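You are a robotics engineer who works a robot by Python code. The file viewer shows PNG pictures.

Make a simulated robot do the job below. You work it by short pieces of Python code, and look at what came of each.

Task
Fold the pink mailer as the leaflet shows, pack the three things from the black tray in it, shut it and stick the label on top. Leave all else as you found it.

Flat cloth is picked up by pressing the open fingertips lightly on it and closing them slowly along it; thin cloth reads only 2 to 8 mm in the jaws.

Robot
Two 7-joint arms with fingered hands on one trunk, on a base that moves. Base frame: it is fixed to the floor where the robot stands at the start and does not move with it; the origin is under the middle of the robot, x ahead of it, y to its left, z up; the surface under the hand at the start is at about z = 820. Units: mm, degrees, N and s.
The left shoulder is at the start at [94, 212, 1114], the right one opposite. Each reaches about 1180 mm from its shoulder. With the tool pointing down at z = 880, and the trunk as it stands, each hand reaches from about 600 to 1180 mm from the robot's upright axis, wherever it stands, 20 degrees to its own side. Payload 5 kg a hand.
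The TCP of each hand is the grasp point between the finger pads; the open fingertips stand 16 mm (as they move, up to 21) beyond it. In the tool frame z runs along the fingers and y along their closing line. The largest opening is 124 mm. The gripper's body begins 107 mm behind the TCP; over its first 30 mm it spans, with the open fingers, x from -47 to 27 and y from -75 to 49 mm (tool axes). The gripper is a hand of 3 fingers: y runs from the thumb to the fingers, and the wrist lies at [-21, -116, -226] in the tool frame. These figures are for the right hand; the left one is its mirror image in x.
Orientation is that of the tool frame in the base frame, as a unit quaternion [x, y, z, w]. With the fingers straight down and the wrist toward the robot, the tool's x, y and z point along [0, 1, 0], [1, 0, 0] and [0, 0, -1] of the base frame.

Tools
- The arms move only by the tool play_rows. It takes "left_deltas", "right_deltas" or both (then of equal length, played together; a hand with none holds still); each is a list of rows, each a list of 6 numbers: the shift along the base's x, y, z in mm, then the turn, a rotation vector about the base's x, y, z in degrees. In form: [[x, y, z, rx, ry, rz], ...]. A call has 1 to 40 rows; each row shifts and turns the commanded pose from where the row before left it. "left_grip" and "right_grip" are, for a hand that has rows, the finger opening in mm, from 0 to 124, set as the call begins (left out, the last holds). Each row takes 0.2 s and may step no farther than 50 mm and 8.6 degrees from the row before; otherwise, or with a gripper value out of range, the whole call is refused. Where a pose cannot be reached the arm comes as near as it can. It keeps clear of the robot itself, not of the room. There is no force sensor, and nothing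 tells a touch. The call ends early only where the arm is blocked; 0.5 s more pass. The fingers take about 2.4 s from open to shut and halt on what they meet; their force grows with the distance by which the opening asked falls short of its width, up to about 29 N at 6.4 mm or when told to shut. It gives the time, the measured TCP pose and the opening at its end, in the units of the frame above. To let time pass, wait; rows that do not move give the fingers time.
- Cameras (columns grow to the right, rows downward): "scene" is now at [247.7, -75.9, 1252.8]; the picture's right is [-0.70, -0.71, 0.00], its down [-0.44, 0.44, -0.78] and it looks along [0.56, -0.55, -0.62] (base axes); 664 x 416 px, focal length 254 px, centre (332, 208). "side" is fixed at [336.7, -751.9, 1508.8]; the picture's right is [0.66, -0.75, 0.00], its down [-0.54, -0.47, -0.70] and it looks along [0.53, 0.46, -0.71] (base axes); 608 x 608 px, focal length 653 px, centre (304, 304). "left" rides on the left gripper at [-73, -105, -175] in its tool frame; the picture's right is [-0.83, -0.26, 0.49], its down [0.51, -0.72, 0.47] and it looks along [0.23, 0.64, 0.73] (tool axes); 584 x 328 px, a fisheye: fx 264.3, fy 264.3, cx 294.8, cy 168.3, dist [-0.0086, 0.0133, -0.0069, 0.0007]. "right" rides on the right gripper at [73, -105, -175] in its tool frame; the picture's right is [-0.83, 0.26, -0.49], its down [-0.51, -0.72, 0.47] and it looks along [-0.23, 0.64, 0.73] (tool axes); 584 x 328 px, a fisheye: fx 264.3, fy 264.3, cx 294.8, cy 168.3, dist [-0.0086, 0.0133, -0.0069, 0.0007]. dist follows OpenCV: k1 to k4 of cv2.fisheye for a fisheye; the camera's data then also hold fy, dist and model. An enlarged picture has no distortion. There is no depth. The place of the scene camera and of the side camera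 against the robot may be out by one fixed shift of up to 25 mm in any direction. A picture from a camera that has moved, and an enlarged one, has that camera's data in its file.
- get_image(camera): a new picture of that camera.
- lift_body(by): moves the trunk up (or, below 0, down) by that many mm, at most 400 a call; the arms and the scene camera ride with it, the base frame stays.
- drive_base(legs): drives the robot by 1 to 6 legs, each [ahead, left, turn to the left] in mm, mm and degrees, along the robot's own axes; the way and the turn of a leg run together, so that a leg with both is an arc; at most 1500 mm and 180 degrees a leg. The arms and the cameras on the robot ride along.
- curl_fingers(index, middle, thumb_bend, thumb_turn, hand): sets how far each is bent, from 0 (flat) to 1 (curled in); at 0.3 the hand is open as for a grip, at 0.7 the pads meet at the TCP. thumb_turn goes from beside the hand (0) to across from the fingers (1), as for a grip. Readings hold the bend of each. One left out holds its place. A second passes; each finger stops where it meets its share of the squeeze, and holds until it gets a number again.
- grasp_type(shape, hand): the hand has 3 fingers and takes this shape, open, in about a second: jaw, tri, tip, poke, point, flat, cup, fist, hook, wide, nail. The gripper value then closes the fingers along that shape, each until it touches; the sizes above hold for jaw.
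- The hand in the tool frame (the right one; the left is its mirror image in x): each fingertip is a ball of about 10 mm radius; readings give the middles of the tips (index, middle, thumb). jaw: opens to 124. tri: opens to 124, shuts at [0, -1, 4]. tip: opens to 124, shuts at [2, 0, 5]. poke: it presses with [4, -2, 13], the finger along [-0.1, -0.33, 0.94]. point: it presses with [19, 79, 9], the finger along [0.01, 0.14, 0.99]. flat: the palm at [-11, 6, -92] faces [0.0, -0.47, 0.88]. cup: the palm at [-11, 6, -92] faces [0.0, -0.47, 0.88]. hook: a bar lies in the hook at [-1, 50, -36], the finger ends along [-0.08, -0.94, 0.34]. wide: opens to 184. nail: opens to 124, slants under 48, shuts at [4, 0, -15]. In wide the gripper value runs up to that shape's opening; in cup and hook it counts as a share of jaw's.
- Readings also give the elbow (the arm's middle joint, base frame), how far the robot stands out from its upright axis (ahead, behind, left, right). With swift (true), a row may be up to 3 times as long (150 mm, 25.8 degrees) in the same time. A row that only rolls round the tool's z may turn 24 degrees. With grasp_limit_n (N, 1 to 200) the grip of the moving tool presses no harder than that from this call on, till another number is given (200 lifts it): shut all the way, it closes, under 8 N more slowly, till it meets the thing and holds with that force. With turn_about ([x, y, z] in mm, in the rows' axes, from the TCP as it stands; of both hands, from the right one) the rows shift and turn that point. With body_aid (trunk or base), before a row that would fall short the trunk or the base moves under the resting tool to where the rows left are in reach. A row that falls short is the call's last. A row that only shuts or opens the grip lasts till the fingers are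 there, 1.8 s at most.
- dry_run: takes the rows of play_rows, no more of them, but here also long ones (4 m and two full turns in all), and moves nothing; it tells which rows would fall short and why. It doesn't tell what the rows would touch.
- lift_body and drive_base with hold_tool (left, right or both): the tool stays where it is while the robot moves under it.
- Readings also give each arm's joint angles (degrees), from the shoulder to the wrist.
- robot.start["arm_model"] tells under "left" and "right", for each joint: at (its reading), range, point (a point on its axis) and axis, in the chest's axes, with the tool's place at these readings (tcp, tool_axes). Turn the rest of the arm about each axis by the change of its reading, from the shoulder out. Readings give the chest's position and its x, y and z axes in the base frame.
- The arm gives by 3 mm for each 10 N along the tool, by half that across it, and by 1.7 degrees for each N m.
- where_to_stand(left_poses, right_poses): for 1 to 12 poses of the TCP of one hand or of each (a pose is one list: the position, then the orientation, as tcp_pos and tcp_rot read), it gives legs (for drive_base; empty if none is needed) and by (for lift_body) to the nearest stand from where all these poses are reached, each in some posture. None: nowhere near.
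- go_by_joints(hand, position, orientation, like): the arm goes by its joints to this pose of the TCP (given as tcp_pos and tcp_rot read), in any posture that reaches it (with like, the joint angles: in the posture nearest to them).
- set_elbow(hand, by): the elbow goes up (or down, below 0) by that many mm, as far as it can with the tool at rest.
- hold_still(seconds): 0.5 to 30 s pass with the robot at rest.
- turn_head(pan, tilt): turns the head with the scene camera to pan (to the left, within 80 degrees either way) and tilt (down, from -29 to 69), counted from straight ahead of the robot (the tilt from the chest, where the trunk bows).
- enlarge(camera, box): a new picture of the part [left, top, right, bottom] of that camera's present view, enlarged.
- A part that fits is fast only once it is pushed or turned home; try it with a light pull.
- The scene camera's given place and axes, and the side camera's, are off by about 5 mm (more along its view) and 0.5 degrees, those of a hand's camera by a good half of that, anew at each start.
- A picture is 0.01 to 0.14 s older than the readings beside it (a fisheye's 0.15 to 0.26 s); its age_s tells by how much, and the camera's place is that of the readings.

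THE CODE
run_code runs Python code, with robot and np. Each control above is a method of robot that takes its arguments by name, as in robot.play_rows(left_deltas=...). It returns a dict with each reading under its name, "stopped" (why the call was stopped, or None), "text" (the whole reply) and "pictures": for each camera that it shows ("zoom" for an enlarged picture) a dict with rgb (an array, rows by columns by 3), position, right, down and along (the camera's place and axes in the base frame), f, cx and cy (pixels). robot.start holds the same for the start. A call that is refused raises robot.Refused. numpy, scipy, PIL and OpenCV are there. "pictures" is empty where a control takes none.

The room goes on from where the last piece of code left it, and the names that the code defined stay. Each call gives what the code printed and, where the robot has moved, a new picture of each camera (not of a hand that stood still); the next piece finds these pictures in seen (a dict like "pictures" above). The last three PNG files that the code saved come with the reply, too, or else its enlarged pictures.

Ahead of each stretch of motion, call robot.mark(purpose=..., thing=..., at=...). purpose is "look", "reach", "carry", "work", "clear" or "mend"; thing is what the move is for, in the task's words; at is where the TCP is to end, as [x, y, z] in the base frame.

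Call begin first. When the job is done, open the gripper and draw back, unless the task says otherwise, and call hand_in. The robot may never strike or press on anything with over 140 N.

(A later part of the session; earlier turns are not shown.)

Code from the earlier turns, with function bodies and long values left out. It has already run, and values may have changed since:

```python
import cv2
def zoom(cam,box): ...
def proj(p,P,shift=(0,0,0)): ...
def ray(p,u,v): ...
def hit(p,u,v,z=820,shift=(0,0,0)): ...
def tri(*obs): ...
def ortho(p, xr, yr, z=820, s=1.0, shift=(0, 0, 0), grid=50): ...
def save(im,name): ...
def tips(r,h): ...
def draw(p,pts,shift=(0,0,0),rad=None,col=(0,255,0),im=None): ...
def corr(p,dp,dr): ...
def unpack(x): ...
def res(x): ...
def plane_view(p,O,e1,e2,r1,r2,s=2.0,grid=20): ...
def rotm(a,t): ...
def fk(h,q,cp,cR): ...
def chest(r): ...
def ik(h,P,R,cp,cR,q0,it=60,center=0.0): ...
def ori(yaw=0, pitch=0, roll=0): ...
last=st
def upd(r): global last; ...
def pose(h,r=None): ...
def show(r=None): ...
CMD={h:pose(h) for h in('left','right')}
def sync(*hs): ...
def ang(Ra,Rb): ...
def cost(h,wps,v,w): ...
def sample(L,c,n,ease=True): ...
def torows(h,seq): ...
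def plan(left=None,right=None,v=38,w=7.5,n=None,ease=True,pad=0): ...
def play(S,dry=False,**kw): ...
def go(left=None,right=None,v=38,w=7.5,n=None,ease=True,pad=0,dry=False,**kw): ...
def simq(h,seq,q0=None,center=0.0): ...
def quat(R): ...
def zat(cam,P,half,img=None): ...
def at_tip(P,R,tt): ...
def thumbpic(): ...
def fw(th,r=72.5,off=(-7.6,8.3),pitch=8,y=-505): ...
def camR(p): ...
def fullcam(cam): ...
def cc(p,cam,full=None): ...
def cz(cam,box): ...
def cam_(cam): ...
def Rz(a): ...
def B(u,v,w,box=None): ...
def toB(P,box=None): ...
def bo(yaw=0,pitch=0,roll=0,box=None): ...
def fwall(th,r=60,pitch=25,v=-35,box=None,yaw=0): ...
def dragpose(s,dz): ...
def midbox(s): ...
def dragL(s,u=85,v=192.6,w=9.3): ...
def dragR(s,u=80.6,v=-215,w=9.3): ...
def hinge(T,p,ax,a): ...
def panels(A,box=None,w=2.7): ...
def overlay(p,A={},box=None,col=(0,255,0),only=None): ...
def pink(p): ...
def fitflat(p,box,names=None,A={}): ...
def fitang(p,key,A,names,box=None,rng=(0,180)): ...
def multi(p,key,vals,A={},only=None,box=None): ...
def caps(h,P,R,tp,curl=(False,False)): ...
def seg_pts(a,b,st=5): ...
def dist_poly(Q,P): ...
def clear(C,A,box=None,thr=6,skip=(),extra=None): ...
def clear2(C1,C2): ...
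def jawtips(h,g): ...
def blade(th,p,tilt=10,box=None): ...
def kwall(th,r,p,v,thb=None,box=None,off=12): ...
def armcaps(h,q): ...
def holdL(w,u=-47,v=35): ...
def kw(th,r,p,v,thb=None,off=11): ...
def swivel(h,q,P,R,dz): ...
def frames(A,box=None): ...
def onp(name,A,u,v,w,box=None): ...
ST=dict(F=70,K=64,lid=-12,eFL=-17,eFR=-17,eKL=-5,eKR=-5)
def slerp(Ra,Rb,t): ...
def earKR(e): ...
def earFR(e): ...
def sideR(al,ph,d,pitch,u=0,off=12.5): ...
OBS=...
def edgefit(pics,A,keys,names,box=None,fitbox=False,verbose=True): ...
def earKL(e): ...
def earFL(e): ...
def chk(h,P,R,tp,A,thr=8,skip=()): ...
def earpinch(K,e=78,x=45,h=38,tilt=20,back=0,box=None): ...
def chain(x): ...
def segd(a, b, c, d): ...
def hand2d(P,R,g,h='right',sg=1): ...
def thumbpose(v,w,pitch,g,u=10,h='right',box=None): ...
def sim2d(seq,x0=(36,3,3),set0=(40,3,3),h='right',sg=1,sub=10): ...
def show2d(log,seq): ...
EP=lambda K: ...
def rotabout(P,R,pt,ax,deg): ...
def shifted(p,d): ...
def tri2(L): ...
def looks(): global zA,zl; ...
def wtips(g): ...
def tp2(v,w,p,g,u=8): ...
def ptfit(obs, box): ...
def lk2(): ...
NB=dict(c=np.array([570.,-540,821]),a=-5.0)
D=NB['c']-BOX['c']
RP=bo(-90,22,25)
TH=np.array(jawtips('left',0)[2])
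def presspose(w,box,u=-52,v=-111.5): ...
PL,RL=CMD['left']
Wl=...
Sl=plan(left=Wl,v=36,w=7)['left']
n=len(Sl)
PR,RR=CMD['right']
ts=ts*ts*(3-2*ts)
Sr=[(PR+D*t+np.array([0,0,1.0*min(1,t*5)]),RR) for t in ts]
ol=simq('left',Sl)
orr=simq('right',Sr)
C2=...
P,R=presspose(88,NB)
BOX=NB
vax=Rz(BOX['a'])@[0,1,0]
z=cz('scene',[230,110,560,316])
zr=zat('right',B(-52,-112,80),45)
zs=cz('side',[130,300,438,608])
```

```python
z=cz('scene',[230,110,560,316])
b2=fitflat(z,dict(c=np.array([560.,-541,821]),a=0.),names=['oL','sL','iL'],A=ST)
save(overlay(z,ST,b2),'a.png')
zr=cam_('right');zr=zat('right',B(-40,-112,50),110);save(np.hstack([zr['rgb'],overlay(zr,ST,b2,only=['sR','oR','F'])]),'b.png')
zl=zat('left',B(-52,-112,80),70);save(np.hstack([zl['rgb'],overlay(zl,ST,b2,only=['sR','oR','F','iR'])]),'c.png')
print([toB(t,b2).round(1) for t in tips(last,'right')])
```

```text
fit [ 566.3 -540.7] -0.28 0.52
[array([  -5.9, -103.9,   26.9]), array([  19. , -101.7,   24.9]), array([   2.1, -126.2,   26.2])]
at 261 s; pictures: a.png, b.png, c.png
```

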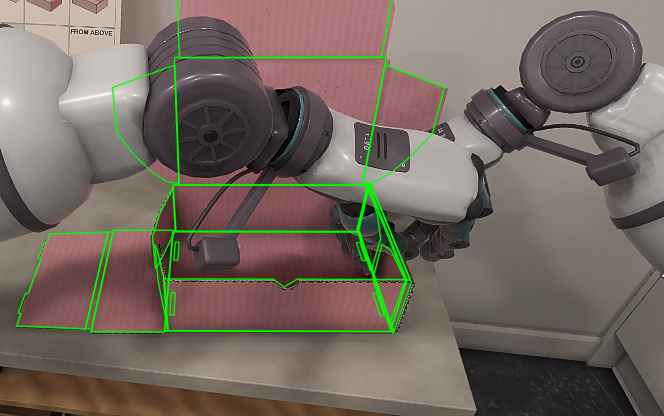

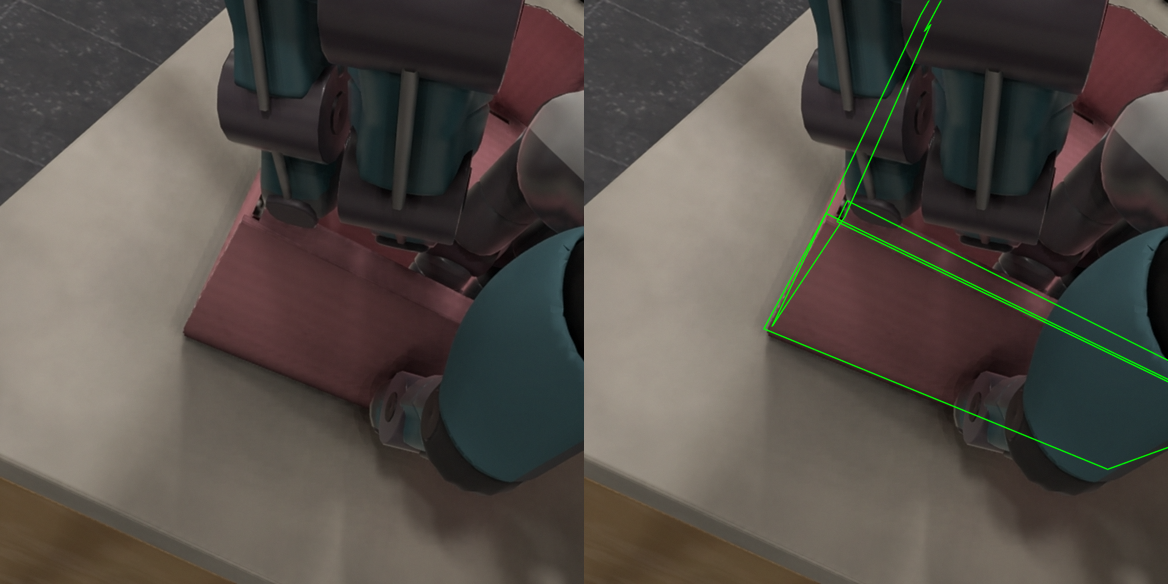

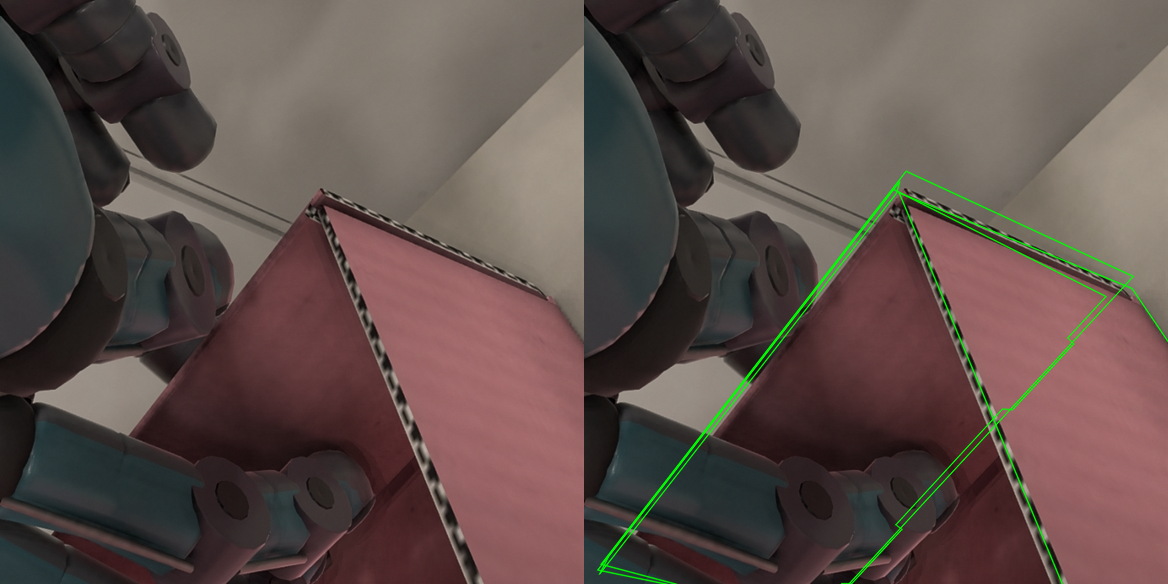

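```python
BOX=b2;vax=Rz(BOX['a'])@[0,1,0];uax=Rz(BOX['a'])@[1,0,0]
RP=CMD['left'][1]
r=go(left=[presspose(101,BOX,u=-50,v=-111)],n=3,pad=2,left_grip=0);show()
print([toB(t).round(1) for t in tips(last,'left')],[toB(t).round(1) for t in tips(last,'right')])
zl=zat('left',B(-52,-112,80),45);save(np.hstack([zl['rgb'],overlay(zl,ST,only=['sR','oR','F','iR'])]),'c.png')
z3=zat('scene',B(-52,-112,82),20);save(z3['rgb'],'a.png')
```

```text
left at [ 511.4 -661.4  929.6] err [-0.3 -1.6  0.5] rot err 0.6 grip 0.0
left [ 511.4 -661.4  929.6] grip 0.0 wide [0.71, 0.72, 0.72, 1.0] q [112.  32. -79. 118.  78. -37. -24.] elb [ 403.  -34. 1029.] 
   tips [[504.0, -666.9, 923.4], [525.3, -665.8, 933.3], [513.9, -657.4, 926.7]]
right [ 567.9 -656.9  850.2] grip 10.2 jaw [0.7, 0.66, 0.68, 1.0] q [ 81.  48. -36. 107.  92. -85. -38.] elb [  250. -1021.   901.] 
   tips [[563.1, -644.1, 847.3], [584.5, -642.3, 845.8], [568.5, -667.7, 847.6]]
t 261.8 base [-106.5, -467.9, 0.0] chest [-32.5, -469.5, 1125.7]
[array([ -61.7, -126.6,  102.4]), array([ -40.4, -125.3,  112.3]), array([ -51.8, -117. ,  105.7])] [array([  -2.7, -103.4,   26.3]), array([  18.7, -101.5,   24.8]), array([   2.8, -127. ,   26.6])]
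at 262 s; pictures: scene, left, side, c.png, a.png
```

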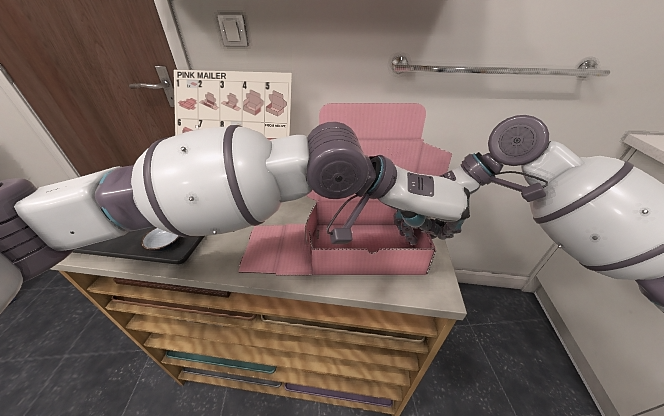

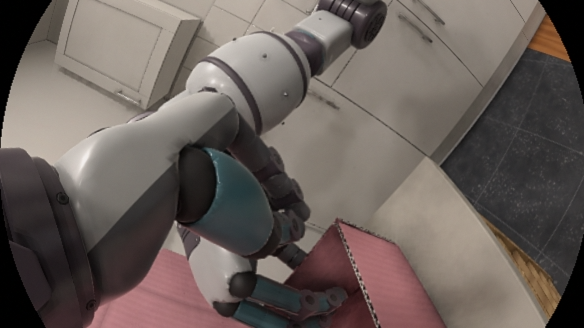

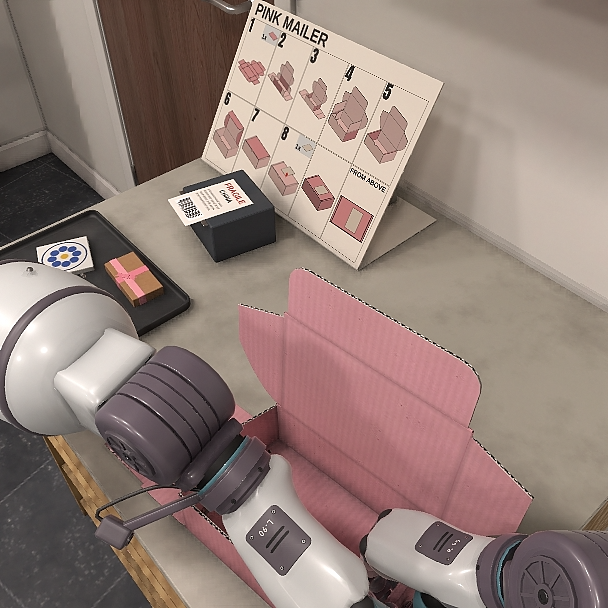

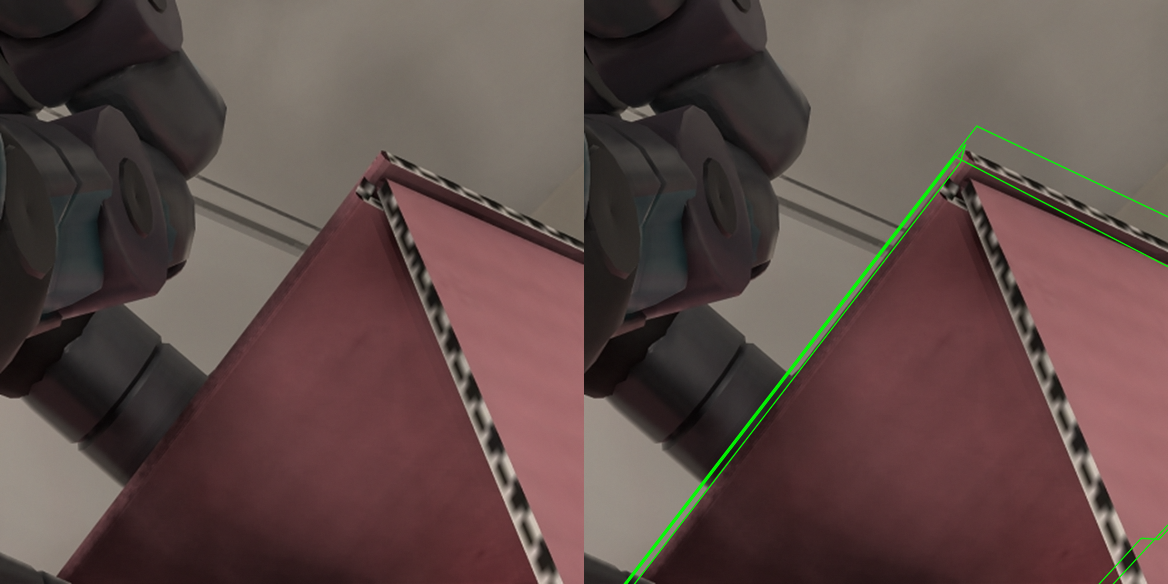

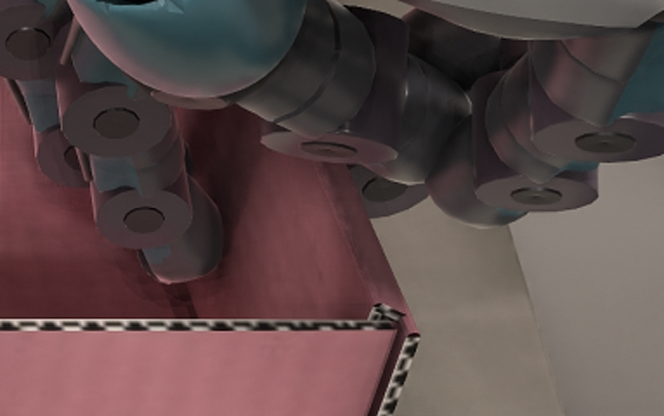

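```python
IT=np.array(last['left_fingertips'][0]);ip=lambda w:at_tip(B(-56,-109.5,w),RP,IT)
robot.mark(purpose='work',thing='right inner side panel of the pink mailer',at=ip(83)[0].tolist())
r=go(left=[ip(100),ip(92),ip(83)],v=7,ease=False);show()
print([toB(t).round(1) for t in tips(last,'left')],[toB(t).round(1) for t in tips(last,'right')])
zl=zat('left',B(-60,-112,60),45);save(zl['rgb'],'c.png')
z3=zat('scene',B(-60,-112,60),20);save(z3['rgb'],'a.png')
```

```text
left at [ 516.6 -645.4  915. ] err [-0.5 -1.1  4.8] rot err 0.3 grip 0.0
left [ 516.6 -645.4  915. ] grip 0.0 wide [0.7, 0.72, 0.71, 1.0] q [110.  34. -80. 118.  80. -35. -27.] elb [ 388.  -20. 1022.] 
   tips [[510.5, -650.2, 909.0], [531.8, -648.3, 919.0], [521.6, -640.2, 910.7]]
right [ 567.9 -656.8  850.2] grip 10.2 jaw [0.7, 0.66, 0.68, 1.0] q [ 81.  48. -36. 107.  92. -85. -39.] elb [  249. -1022.   903.] 
   tips [[563.1, -644.0, 847.3], [584.5, -642.2, 845.8], [568.5, -667.6, 847.6]]
t 263.3 base [-106.5, -467.9, 0.0] chest [-34.4, -469.3, 1128.5]
[array([ -55.2, -109.9,   88. ]), array([ -33.9, -107.9,   98. ]), array([-44.2, -99.7,  89.7])] [array([  -2.6, -103.3,   26.3]), array([  18.7, -101.4,   24.8]), array([   2.8, -126.9,   26.6])]
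at 264 s; pictures: scene, left, side, c.png, a.png
```

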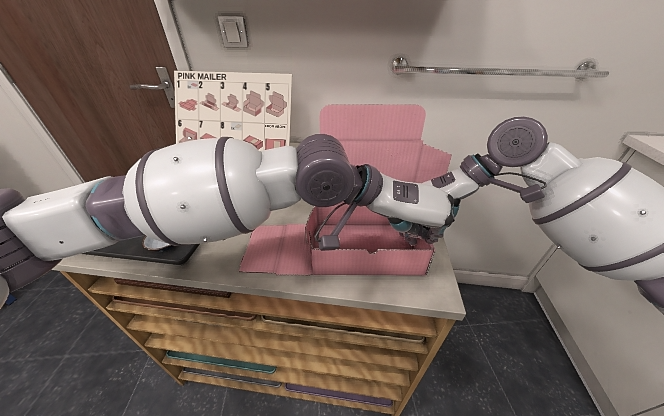

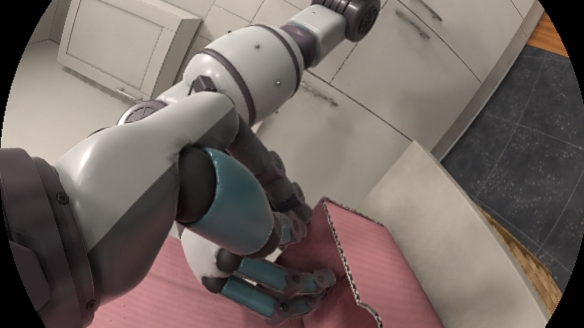

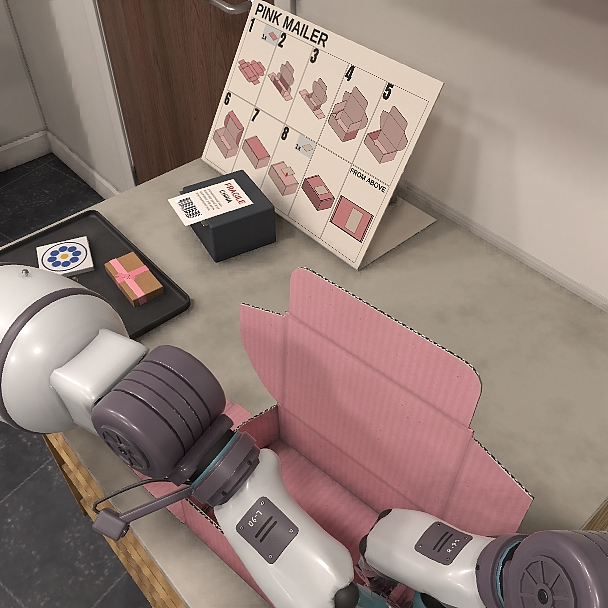

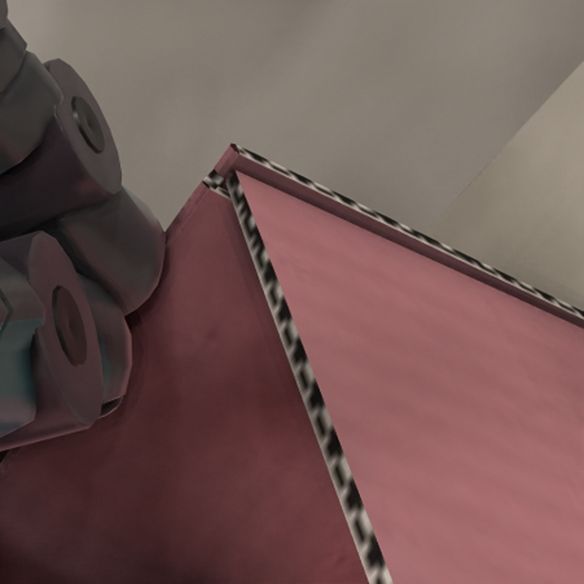

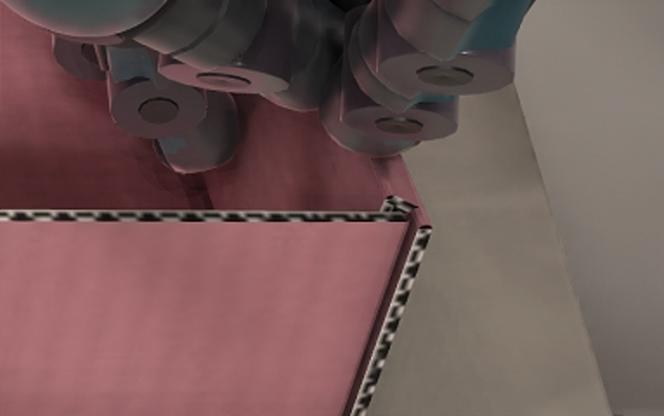

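```python
z3=zat('scene',B(-76,-112,76),7)
r=go(left=[ip(77.5)],n=2,pad=1);print([toB(t).round(1) for t in tips(last,'left')])
z4=zat('scene',B(-76,-112,76),7);save(np.vstack([z3['rgb'],z4['rgb']]),'a.png')
zl=zat('left',B(-74,-112,76),14);save(zl['rgb'],'c.png')
```

```text
left at [ 516.5 -645.1  914.9] err [-0.6 -0.8 10.2] rot err 0.5 grip 0.0
[array([ -55.3, -109.6,   87.9]), array([ -33.5, -108.4,   97.6]), array([-45. , -97.4,  88.7])]
at 267 s; pictures: scene, side, a.png, c.png
```

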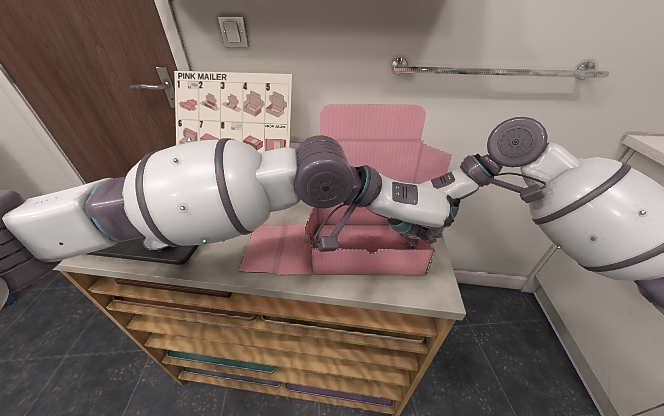

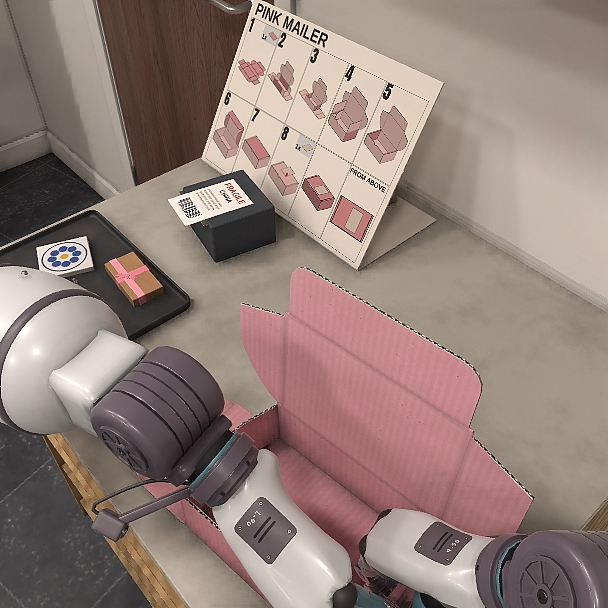

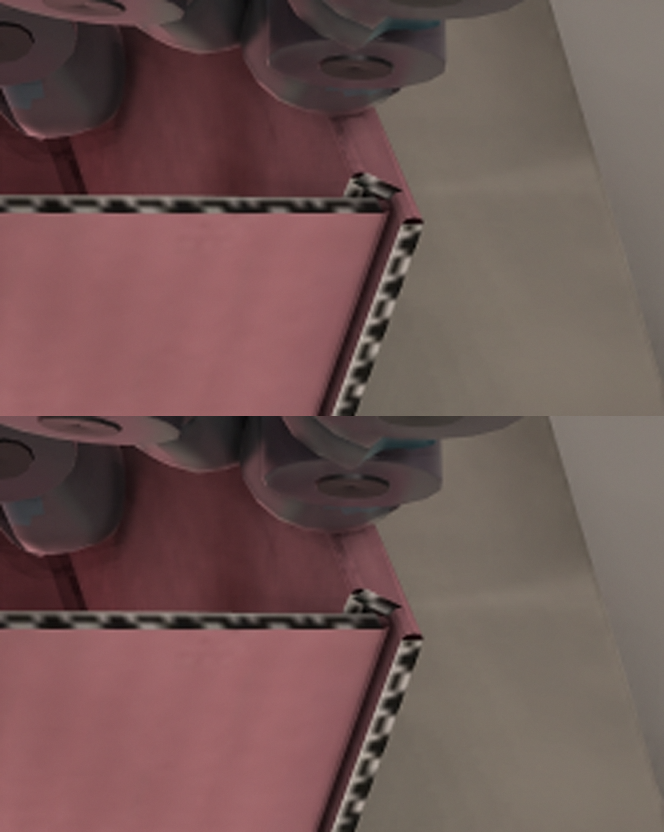

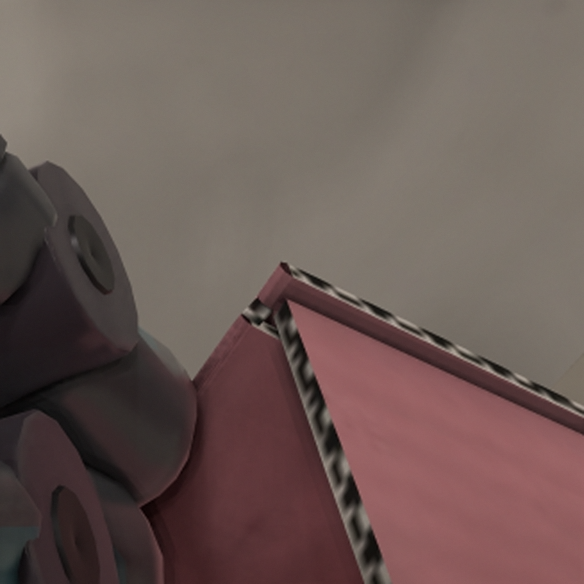

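```python
r=go(left=[ip(86)],n=1)
r=go(right=[CMD['right']],n=2,right_grip=14.5);show();print((pose('left')[0]-CMD['left'][0]).round(1))
print([toB(t).round(1) for t in tips(last,'left')],[toB(t).round(1) for t in tips(last,'right')])
z4=zat('scene',B(-76,-112,76),7);save(np.vstack([z3['rgb'],z4['rgb']]),'a.png')
```

```text
left at [ 518.1 -643.7  916.9] err [1.  0.6 3.7] rot err 0.5 grip 0.0
right at [ 570.2 -657.2  850.5] err [-0.3  0.6  0.5] rot err 0.3 grip 16.3
left [ 517.7 -644.2  915.2] grip 0.0 wide [0.7, 0.72, 0.7, 1.0] q [110.  34. -79. 118.  80. -36. -27.] elb [ 389.  -23. 1022.] 
   tips [[510.5, -647.6, 908.1], [532.0, -648.4, 919.0], [523.0, -638.4, 909.1]]
right [ 570.2 -657.2  850.5] grip 16.3 jaw [0.68, 0.64, 0.66, 1.0] q [ 81.  48. -36. 107.  92. -85. -38.] elb [  249. -1020.   904.] 
   tips [[566.0, -640.7, 847.5], [586.7, -640.4, 846.6], [570.9, -669.4, 848.1]]
t 271.0 base [-106.4, -467.9, 0.0] chest [-34.0, -469.5, 1128.4]
[0.6 0.1 2. ]
[array([ -55.3, -107.2,   87.1]), array([ -33.7, -107.9,   98. ]), array([-42.8, -98. ,  88.1])] [array([   0.2, -100. ,   26.5]), array([ 20.9, -99.6,  25.6]), array([   5.3, -128.7,   27.1])]
at 271 s; pictures: scene, right, side, a.png
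```

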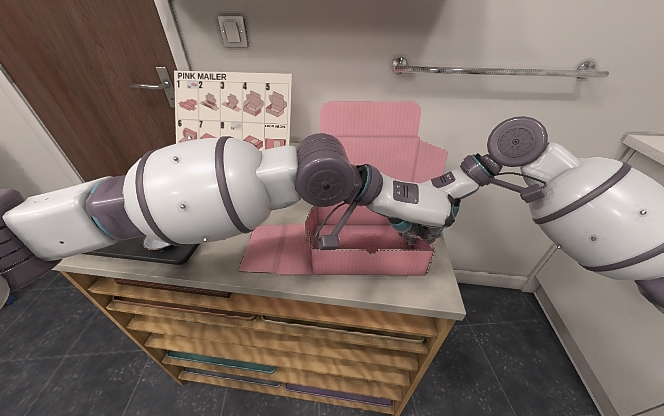

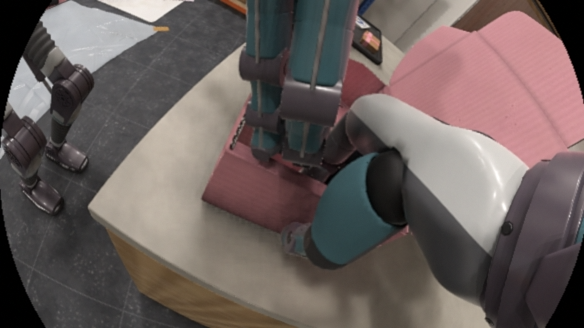

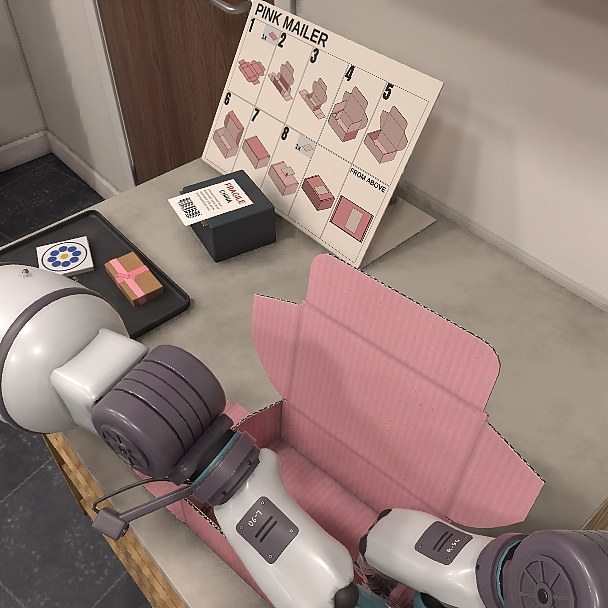

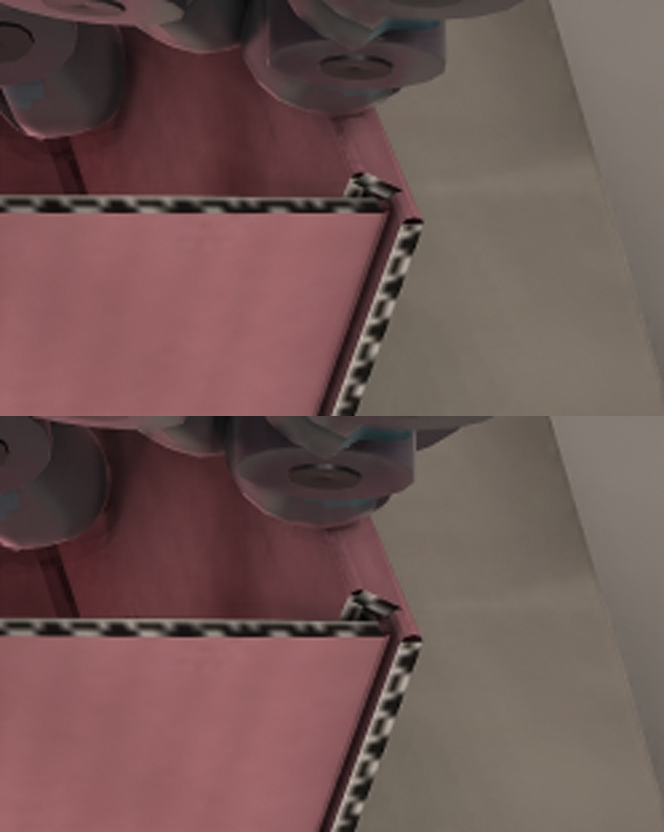

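```python
zb0=zat('scene',B(-30,-105,15),14)
r=go(left=[ip(96)],n=2,pad=1);show()
z4=zat('scene',B(-76,-112,76),7);zb1=zat('scene',B(-30,-105,15),14);save(np.vstack([z3['rgb'],z4['rgb']]),'a.png');save(np.vstack([zb0['rgb'],zb1['rgb']]),'b.png')
print([toB(t).round(1) for t in tips(last,'right')])
```

```text
left at [ 517.5 -644.3  921.6] err [ 0.4 -0.  -1.6] rot err 0.6 grip 0.0
left [ 517.5 -644.3  921.6] grip 0.0 wide [0.7, 0.71, 0.7, 1.0] q [111.  34. -79. 118.  80. -36. -27.] elb [ 388.  -19. 1027.] 
   tips [[510.3, -647.7, 914.6], [531.7, -652.1, 925.4], [522.5, -636.8, 915.7]]
right [ 569.3 -656.1  851.6] grip 15.2 jaw [0.65, 0.65, 0.65, 1.0] q [ 81.  48. -36. 107.  92. -85. -38.] elb [  249. -1020.   904.] 
   tips [[563.1, -637.6, 847.1], [586.9, -640.7, 847.3], [567.7, -675.1, 847.9]]
t 274.3 base [-106.4, -467.9, 0.0] chest [-32.3, -469.0, 1128.2]
[array([ -2.7, -97. ,  26.1]), array([ 21.1, -99.9,  26.3]), array([   2.1, -134.4,   26.9])]
at 275 s; pictures: scene, left, side, a.png, b.png
```

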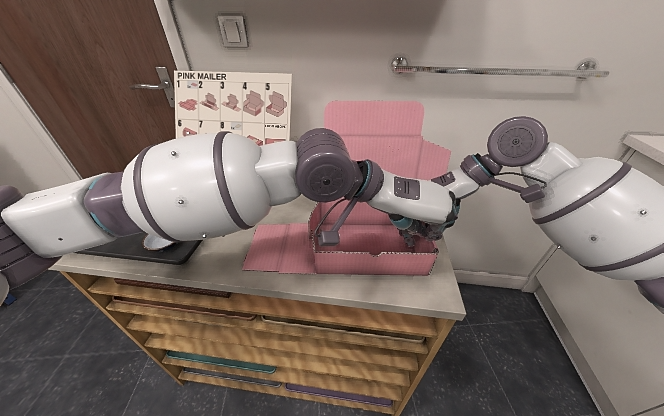

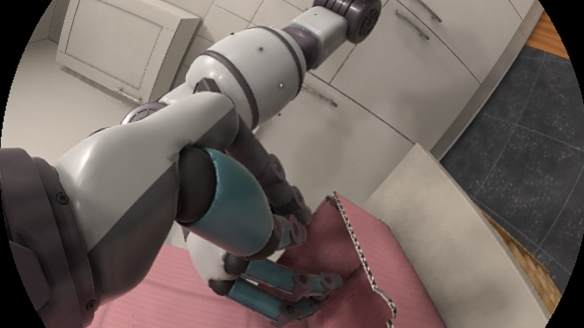

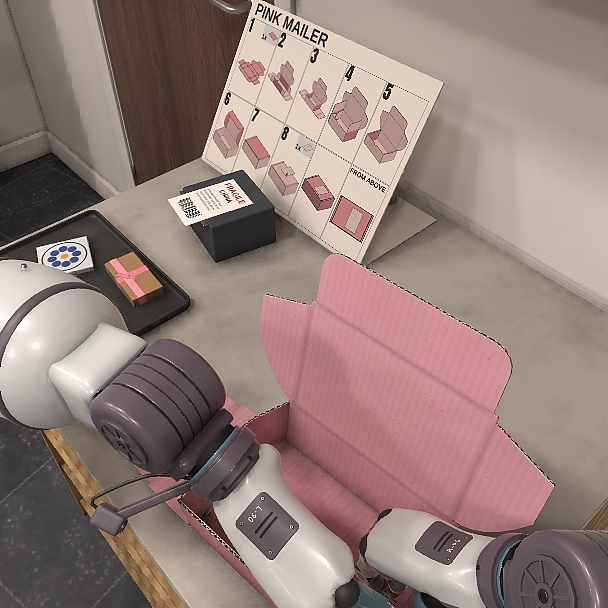

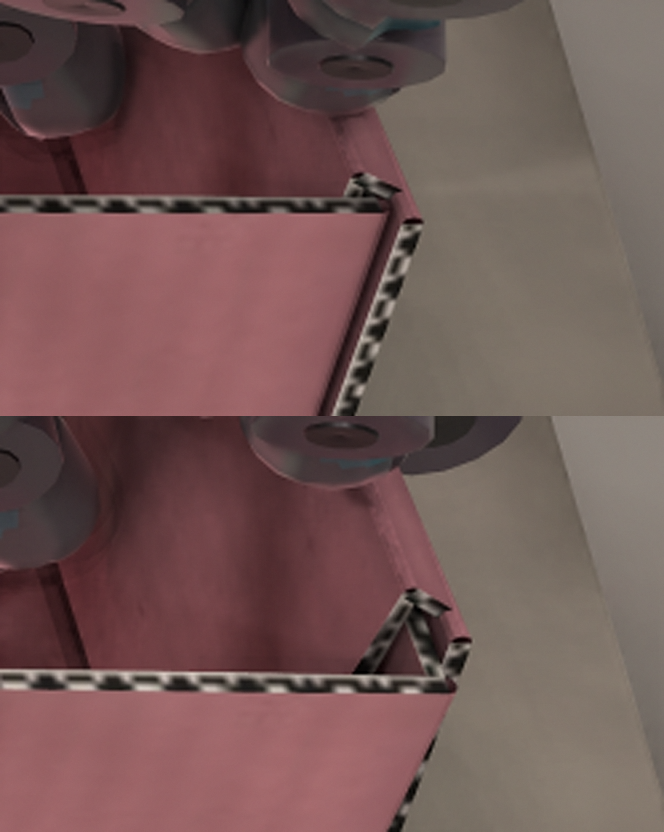

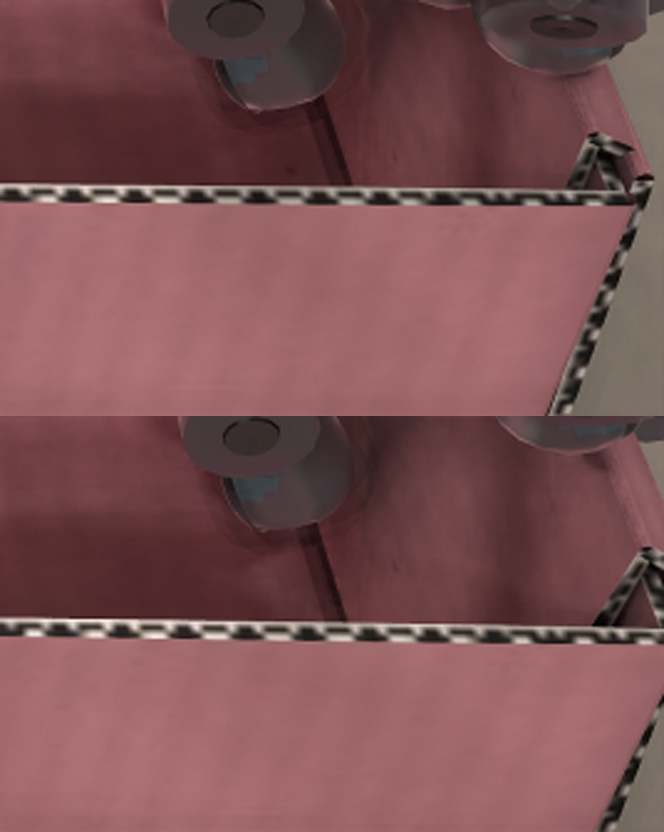

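```python
MT=np.array(last['left_fingertips'][1]);mp=lambda u,v,w:at_tip(B(u,v,w),RP,MT)
print(toB(tips(last,'left')[1]))
Wl=[mp(-50,-100,112),mp(-104,-92,108),mp(-112,-88,80),mp(-106,-88,62)]
for P,R in plan(left=Wl,v=24)['left']: print(toB(P).round(0),clear(caps('left',P,R,last['left_fingertips']),{**ST,'F':82},thr=8))
robot.mark(purpose='mend',thing='front wall of the pink mailer',at=Wl[-1][0].tolist())
S=plan(left=Wl,v=24)['left']
r=play({'left':S,'right':[CMD['right']]*len(S)},right_grip=0,grasp_limit_n=200);show()
print([toB(t).round(1) for t in tips(last,'left')],[toB(t).round(1) for t in tips(last,'right')])
z=cz('scene',[230,110,560,316]);b2=fitflat(z,BOX,names=['oL','sL','iL'],A=ST)
z4=zat('scene',B(-76,-112,76),7);z2=zat('right',B(-76,-113,76),16);save(np.hstack([z4['rgb'],cv2.resize(z2['rgb'],(416,416))]),'a.png')
```

```text
[ -34.  -111.6  104.4]
[-55. -99. 105.] {}
[-68. -92. 108.] {}
[-87. -89. 106.] {}
[-105.  -86.  105.] {}
[-120.  -84.   99.] {}
[-125.  -81.   81.] {}
[-123.  -80.   66.] {}
[-120.  -80.   58.] {}
left at [ 446.8 -620.8  877.4] err [ 1.1 -0.4 -1.6] rot err 0.6 grip 0.0
right at [ 569.3 -656.2  852.1] err [-1.2  1.6  2.1] rot err 0.3 grip 10.7
left [ 446.8 -620.8  877.4] grip 0.0 wide [0.71, 0.71, 0.7, 1.0] q [106.  38. -81. 128.  67. -35. -17.] elb [364.   9. 995.] 
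   tips [[438.9, -624.6, 871.5], [461.8, -627.7, 882.6], [450.7, -618.1, 875.5]]
right [ 569.3 -656.2  852.1] grip 10.7 jaw [0.7, 0.69, 0.66, 1.0] q [ 81.  48. -36. 107.  92. -85. -38.] elb [  249. -1020.   904.] 
   tips [[565.4, -645.4, 848.4], [586.6, -645.7, 849.5], [569.0, -667.9, 849.9]]
t 277.5 base [-106.4, -467.9, 0.0] chest [-33.2, -468.6, 1127.6]
[array([-127. ,  -84.5,   50.5]), array([-104.1,  -87.5,   61.6]), array([-115.2,  -78.1,   54.5])] [array([  -0.4, -104.7,   27.4]), array([  20.8, -105. ,   28.5]), array([   3.3, -127.2,   28.9])]
fit [ 570.5 -549.2] -1.47 0.21
at 278 s; pictures: scene, right, left, side, a.png
```

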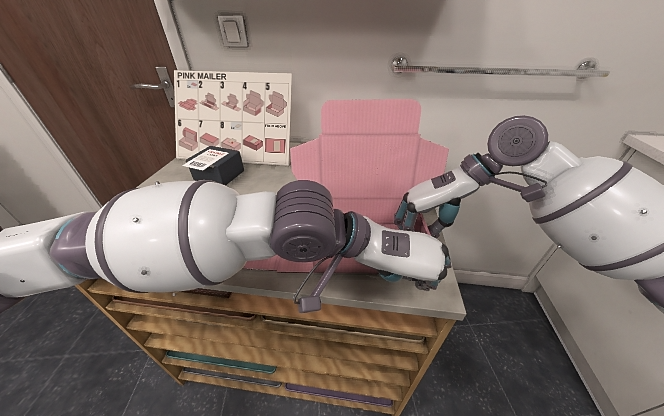

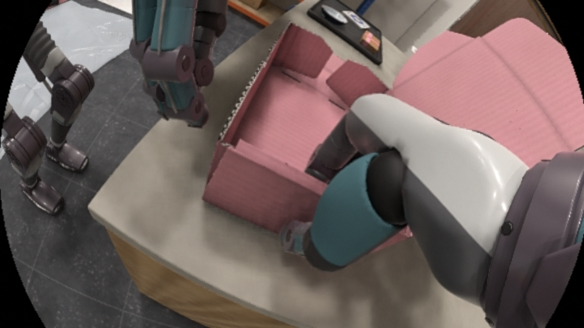

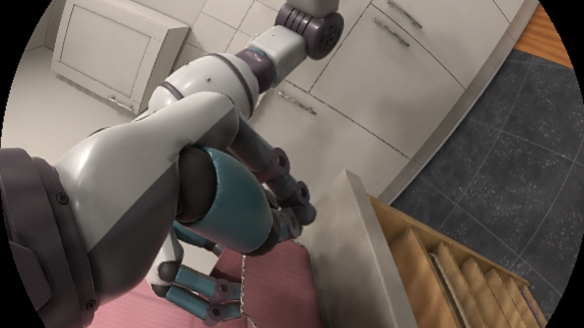

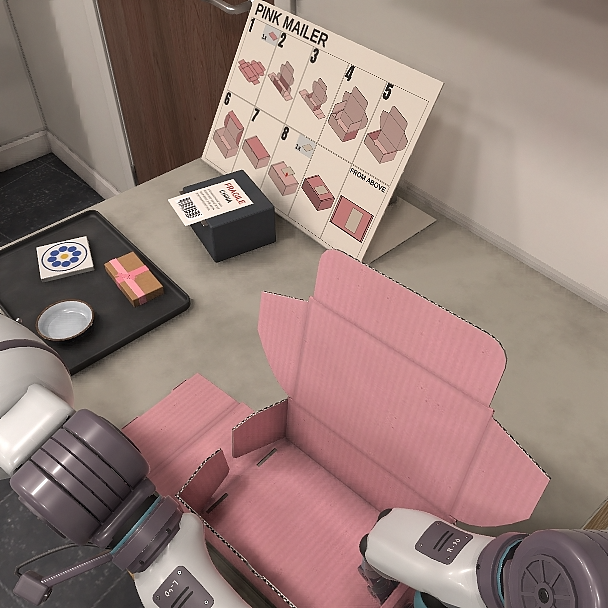

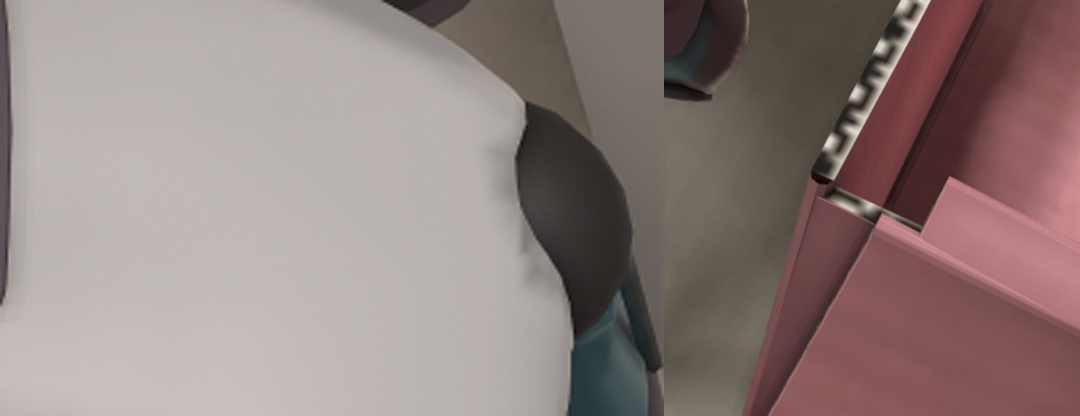

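```python
P,R=CMD['right']
Sl=plan(left=[mp(-89.5,-88,63)],v=6,ease=False)['left'];Sl+=[Sl[-1]]
r=play({'left':Sl,'right':[(P-np.array([0,0,3.0]),R)]*len(Sl)});show()
print([toB(t).round(1) for t in tips(last,'left')],[toB(t).round(1) for t in tips(last,'right')])
z2=zat('right',B(-76,-113,76),16);save(z2['rgb'],'a.png')
```

```text
left at [ 462.4 -620.8  880.9] err [ 0.2 -0.3  0.9] rot err 0.6 grip 0.0
right at [ 569.  -656.3  847.9] err [-1.5  1.5  0.9] rot err 0.3 grip 10.6
left [ 462.4 -620.8  880.9] grip 0.0 wide [0.72, 0.7, 0.72, 1.0] q [107.  38. -81. 126.  70. -34. -20.] elb [ 362.   11. 1001.] 
   tips [[455.4, -619.5, 874.8], [476.3, -631.7, 885.6], [467.9, -621.1, 883.9]]
right [ 569.  -656.3  847.9] grip 10.6 jaw [0.7, 0.69, 0.66, 1.0] q [ 81.  48. -36. 107.  92. -85. -39.] elb [  248. -1019.   904.] 
   tips [[563.5, -645.8, 844.1], [585.9, -645.5, 845.5], [568.1, -668.9, 845.4]]
t 280.4 base [-106.5, -467.9, 0.0] chest [-33.1, -468.6, 1127.6]
[array([-110.5,  -79.4,   53.8]), array([-89.5, -91.5,  64.6]), array([-98. , -81. ,  62.9])] [array([  -2.3, -105.1,   23.1]), array([  20.2, -104.7,   24.5]), array([   2.4, -128.3,   24.4])]
at 280 s; pictures: scene, left, side, a.png
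```

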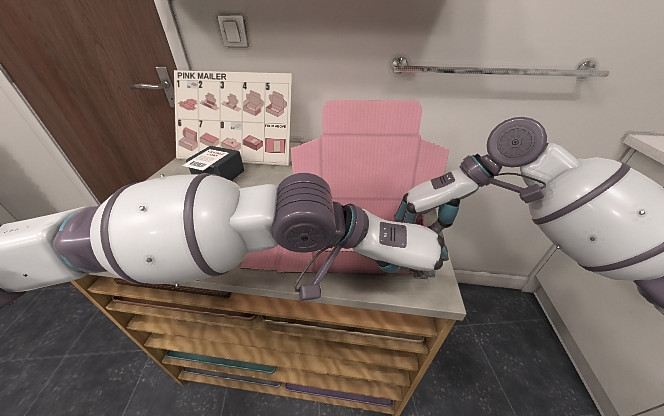

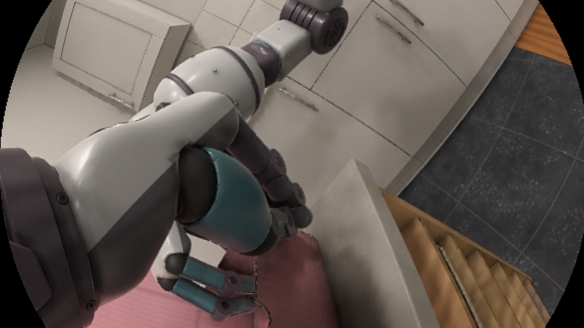

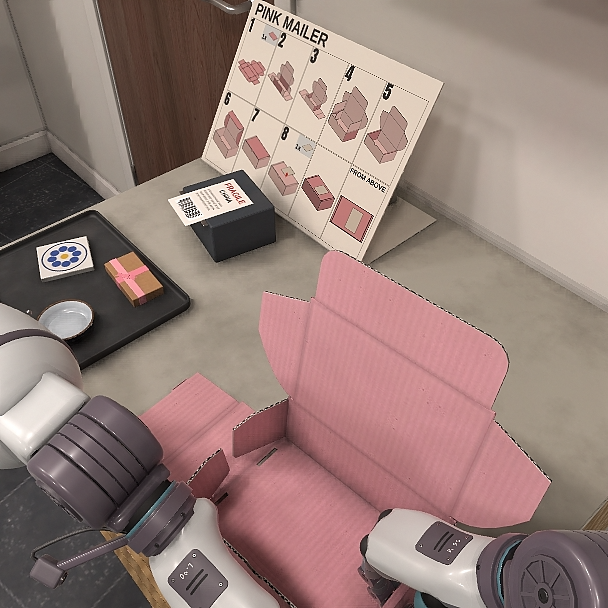

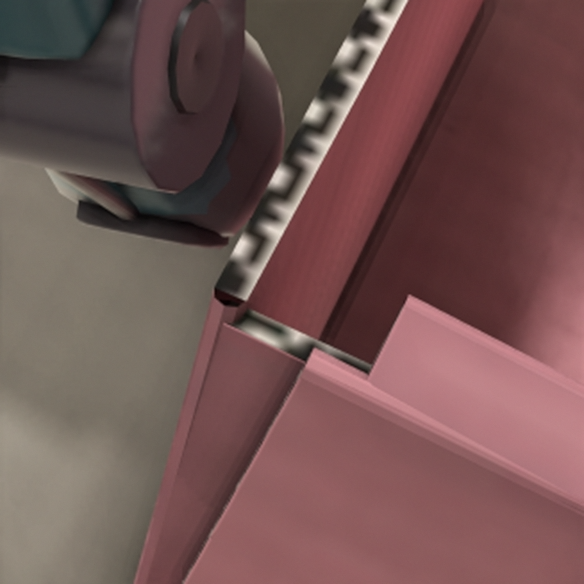

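```python
r=go(left=[mp(-83.5,-88,63)],n=2,pad=1);show()
print([toB(t).round(1) for t in tips(last,'left')],[toB(t).round(1) for t in tips(last,'right')])
z2=zat('right',B(-76,-113,76),16);z3=zat('right',B(-70,-113,40),60);save(np.hstack([z2['rgb'],overlay(z3,ST,only=['oR','F'])]),'a.png')
```

```text
left at [ 465.8 -620.5  879.5] err [-2.4  0.  -0.5] rot err 0.7 grip 0.0
left [ 465.8 -620.5  879.5] grip 0.0 wide [0.72, 0.7, 0.72, 1.0] q [108.  38. -82. 125.  71. -34. -21.] elb [ 367.   13. 1002.] 
   tips [[458.8, -619.3, 873.4], [479.7, -631.4, 884.2], [471.3, -620.8, 882.5]]
right [ 571.4 -658.5  849.2] grip 10.6 jaw [0.7, 0.69, 0.66, 1.0] q [ 81.  48. -36. 107.  92. -85. -39.] elb [  247. -1020.   900.] 
   tips [[565.9, -648.0, 845.4], [588.4, -647.7, 846.9], [571.3, -670.1, 846.9]]
t 281.2 base [-106.4, -467.9, 0.0] chest [-31.5, -469.7, 1124.9]
[array([-107.1,  -79.1,   52.4]), array([-86.1, -91.1,  63.2]), array([-94.6, -80.7,  61.5])] [array([   0.1, -107.3,   24.4]), array([  22.6, -106.9,   25.9]), array([   5.7, -129.4,   25.9])]
at 281 s; pictures: scene, left, side, a.png
```

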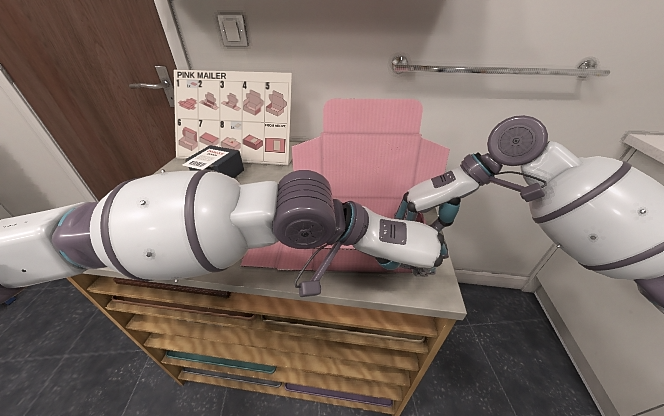

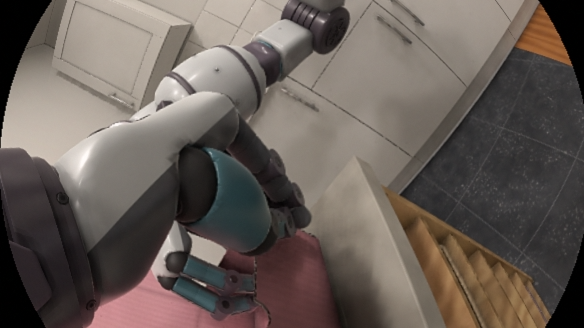

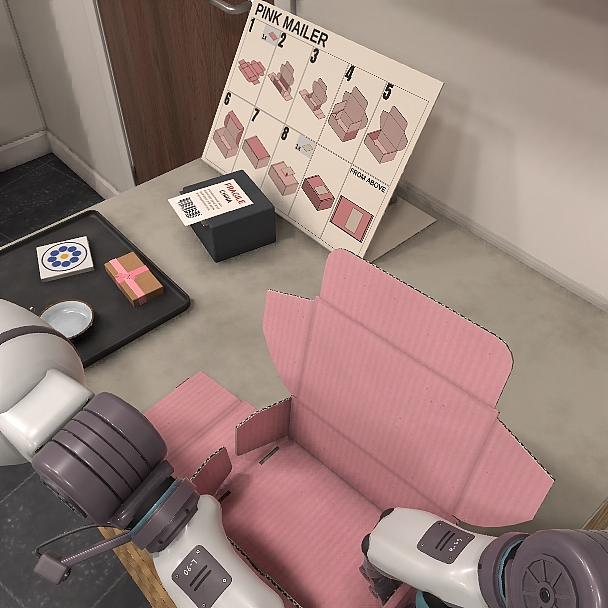

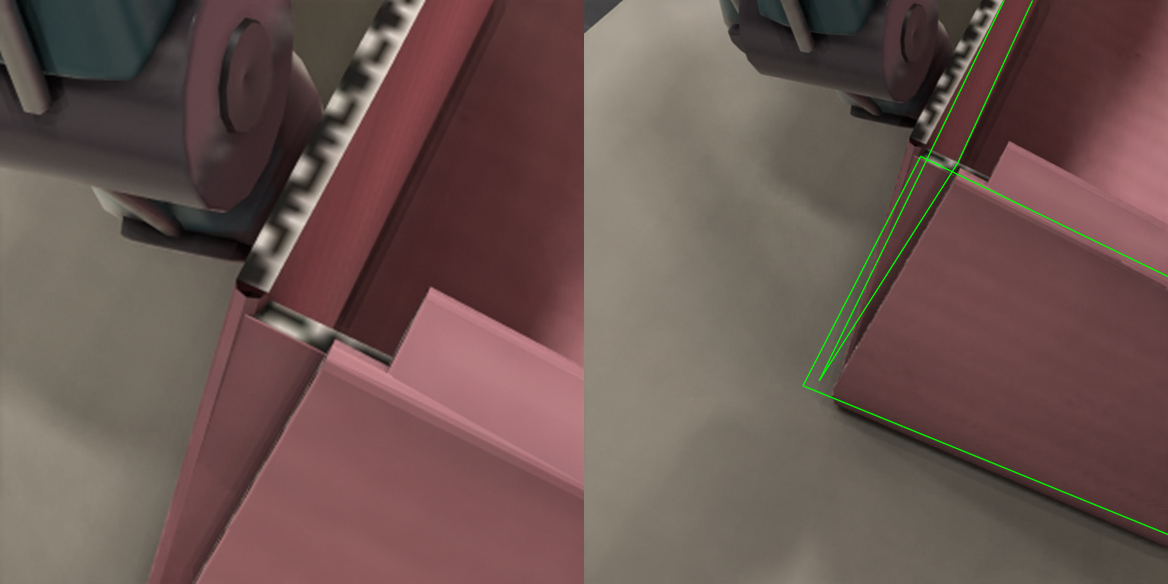

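```python
P,R=CMD['right']
r=play({'left':[mp(-83.5,-88,63),mp(-82,-88,63),mp(-80,-88,63),mp(-80,-88,63)],'right':[(P+np.array([0,2.0,0]),R),(P+np.array([0,4.0,0]),R)]+[(P+np.array([0,4.0,0]),R)]*2},right_grip=20);show()
print([toB(t).round(1) for t in tips(last,'left')],[toB(t).round(1) for t in tips(last,'right')])
z2=zat('right',B(-66,-113,76),16);z3=zat('right',B(-70,-113,40),60);save(np.hstack([z2['rgb'],overlay(z3,ST,only=['oR','F'])]),'a.png')
```

```text
left at [ 471.  -620.3  879.3] err [-0.7  0.2 -0.7] rot err 0.5 grip 0.0
right at [ 568.7 -653.1  850.1] err [-1.8  0.7  3.1] rot err 0.3 grip 22.6
left [ 471.  -620.3  879.3] grip 0.0 wide [0.72, 0.7, 0.72, 1.0] q [108.  38. -82. 125.  72. -34. -21.] elb [ 364.   11. 1004.] 
   tips [[464.9, -620.1, 873.6], [485.1, -631.9, 882.6], [476.5, -620.6, 882.3]]
right [ 568.7 -653.1  850.1] grip 22.6 jaw [0.65, 0.64, 0.62, 1.0] q [ 81.  47. -36. 107.  92. -85. -38.] elb [  250. -1018.   898.] 
   tips [[564.3, -635.1, 845.5], [586.9, -634.4, 846.6], [566.9, -670.8, 847.9]]
t 282.5 base [-106.4, -467.9, 0.0] chest [-31.4, -469.8, 1124.8]
[array([-101. ,  -80. ,   52.6]), array([-80.8, -91.6,  61.6]), array([-89.4, -80.4,  61.3])] [array([ -1.5, -94.5,  24.5]), array([ 21.1, -93.6,  25.6]), array([   1.2, -130.1,   26.9])]
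at 283 s; pictures: scene, right, left, side, a.png
```

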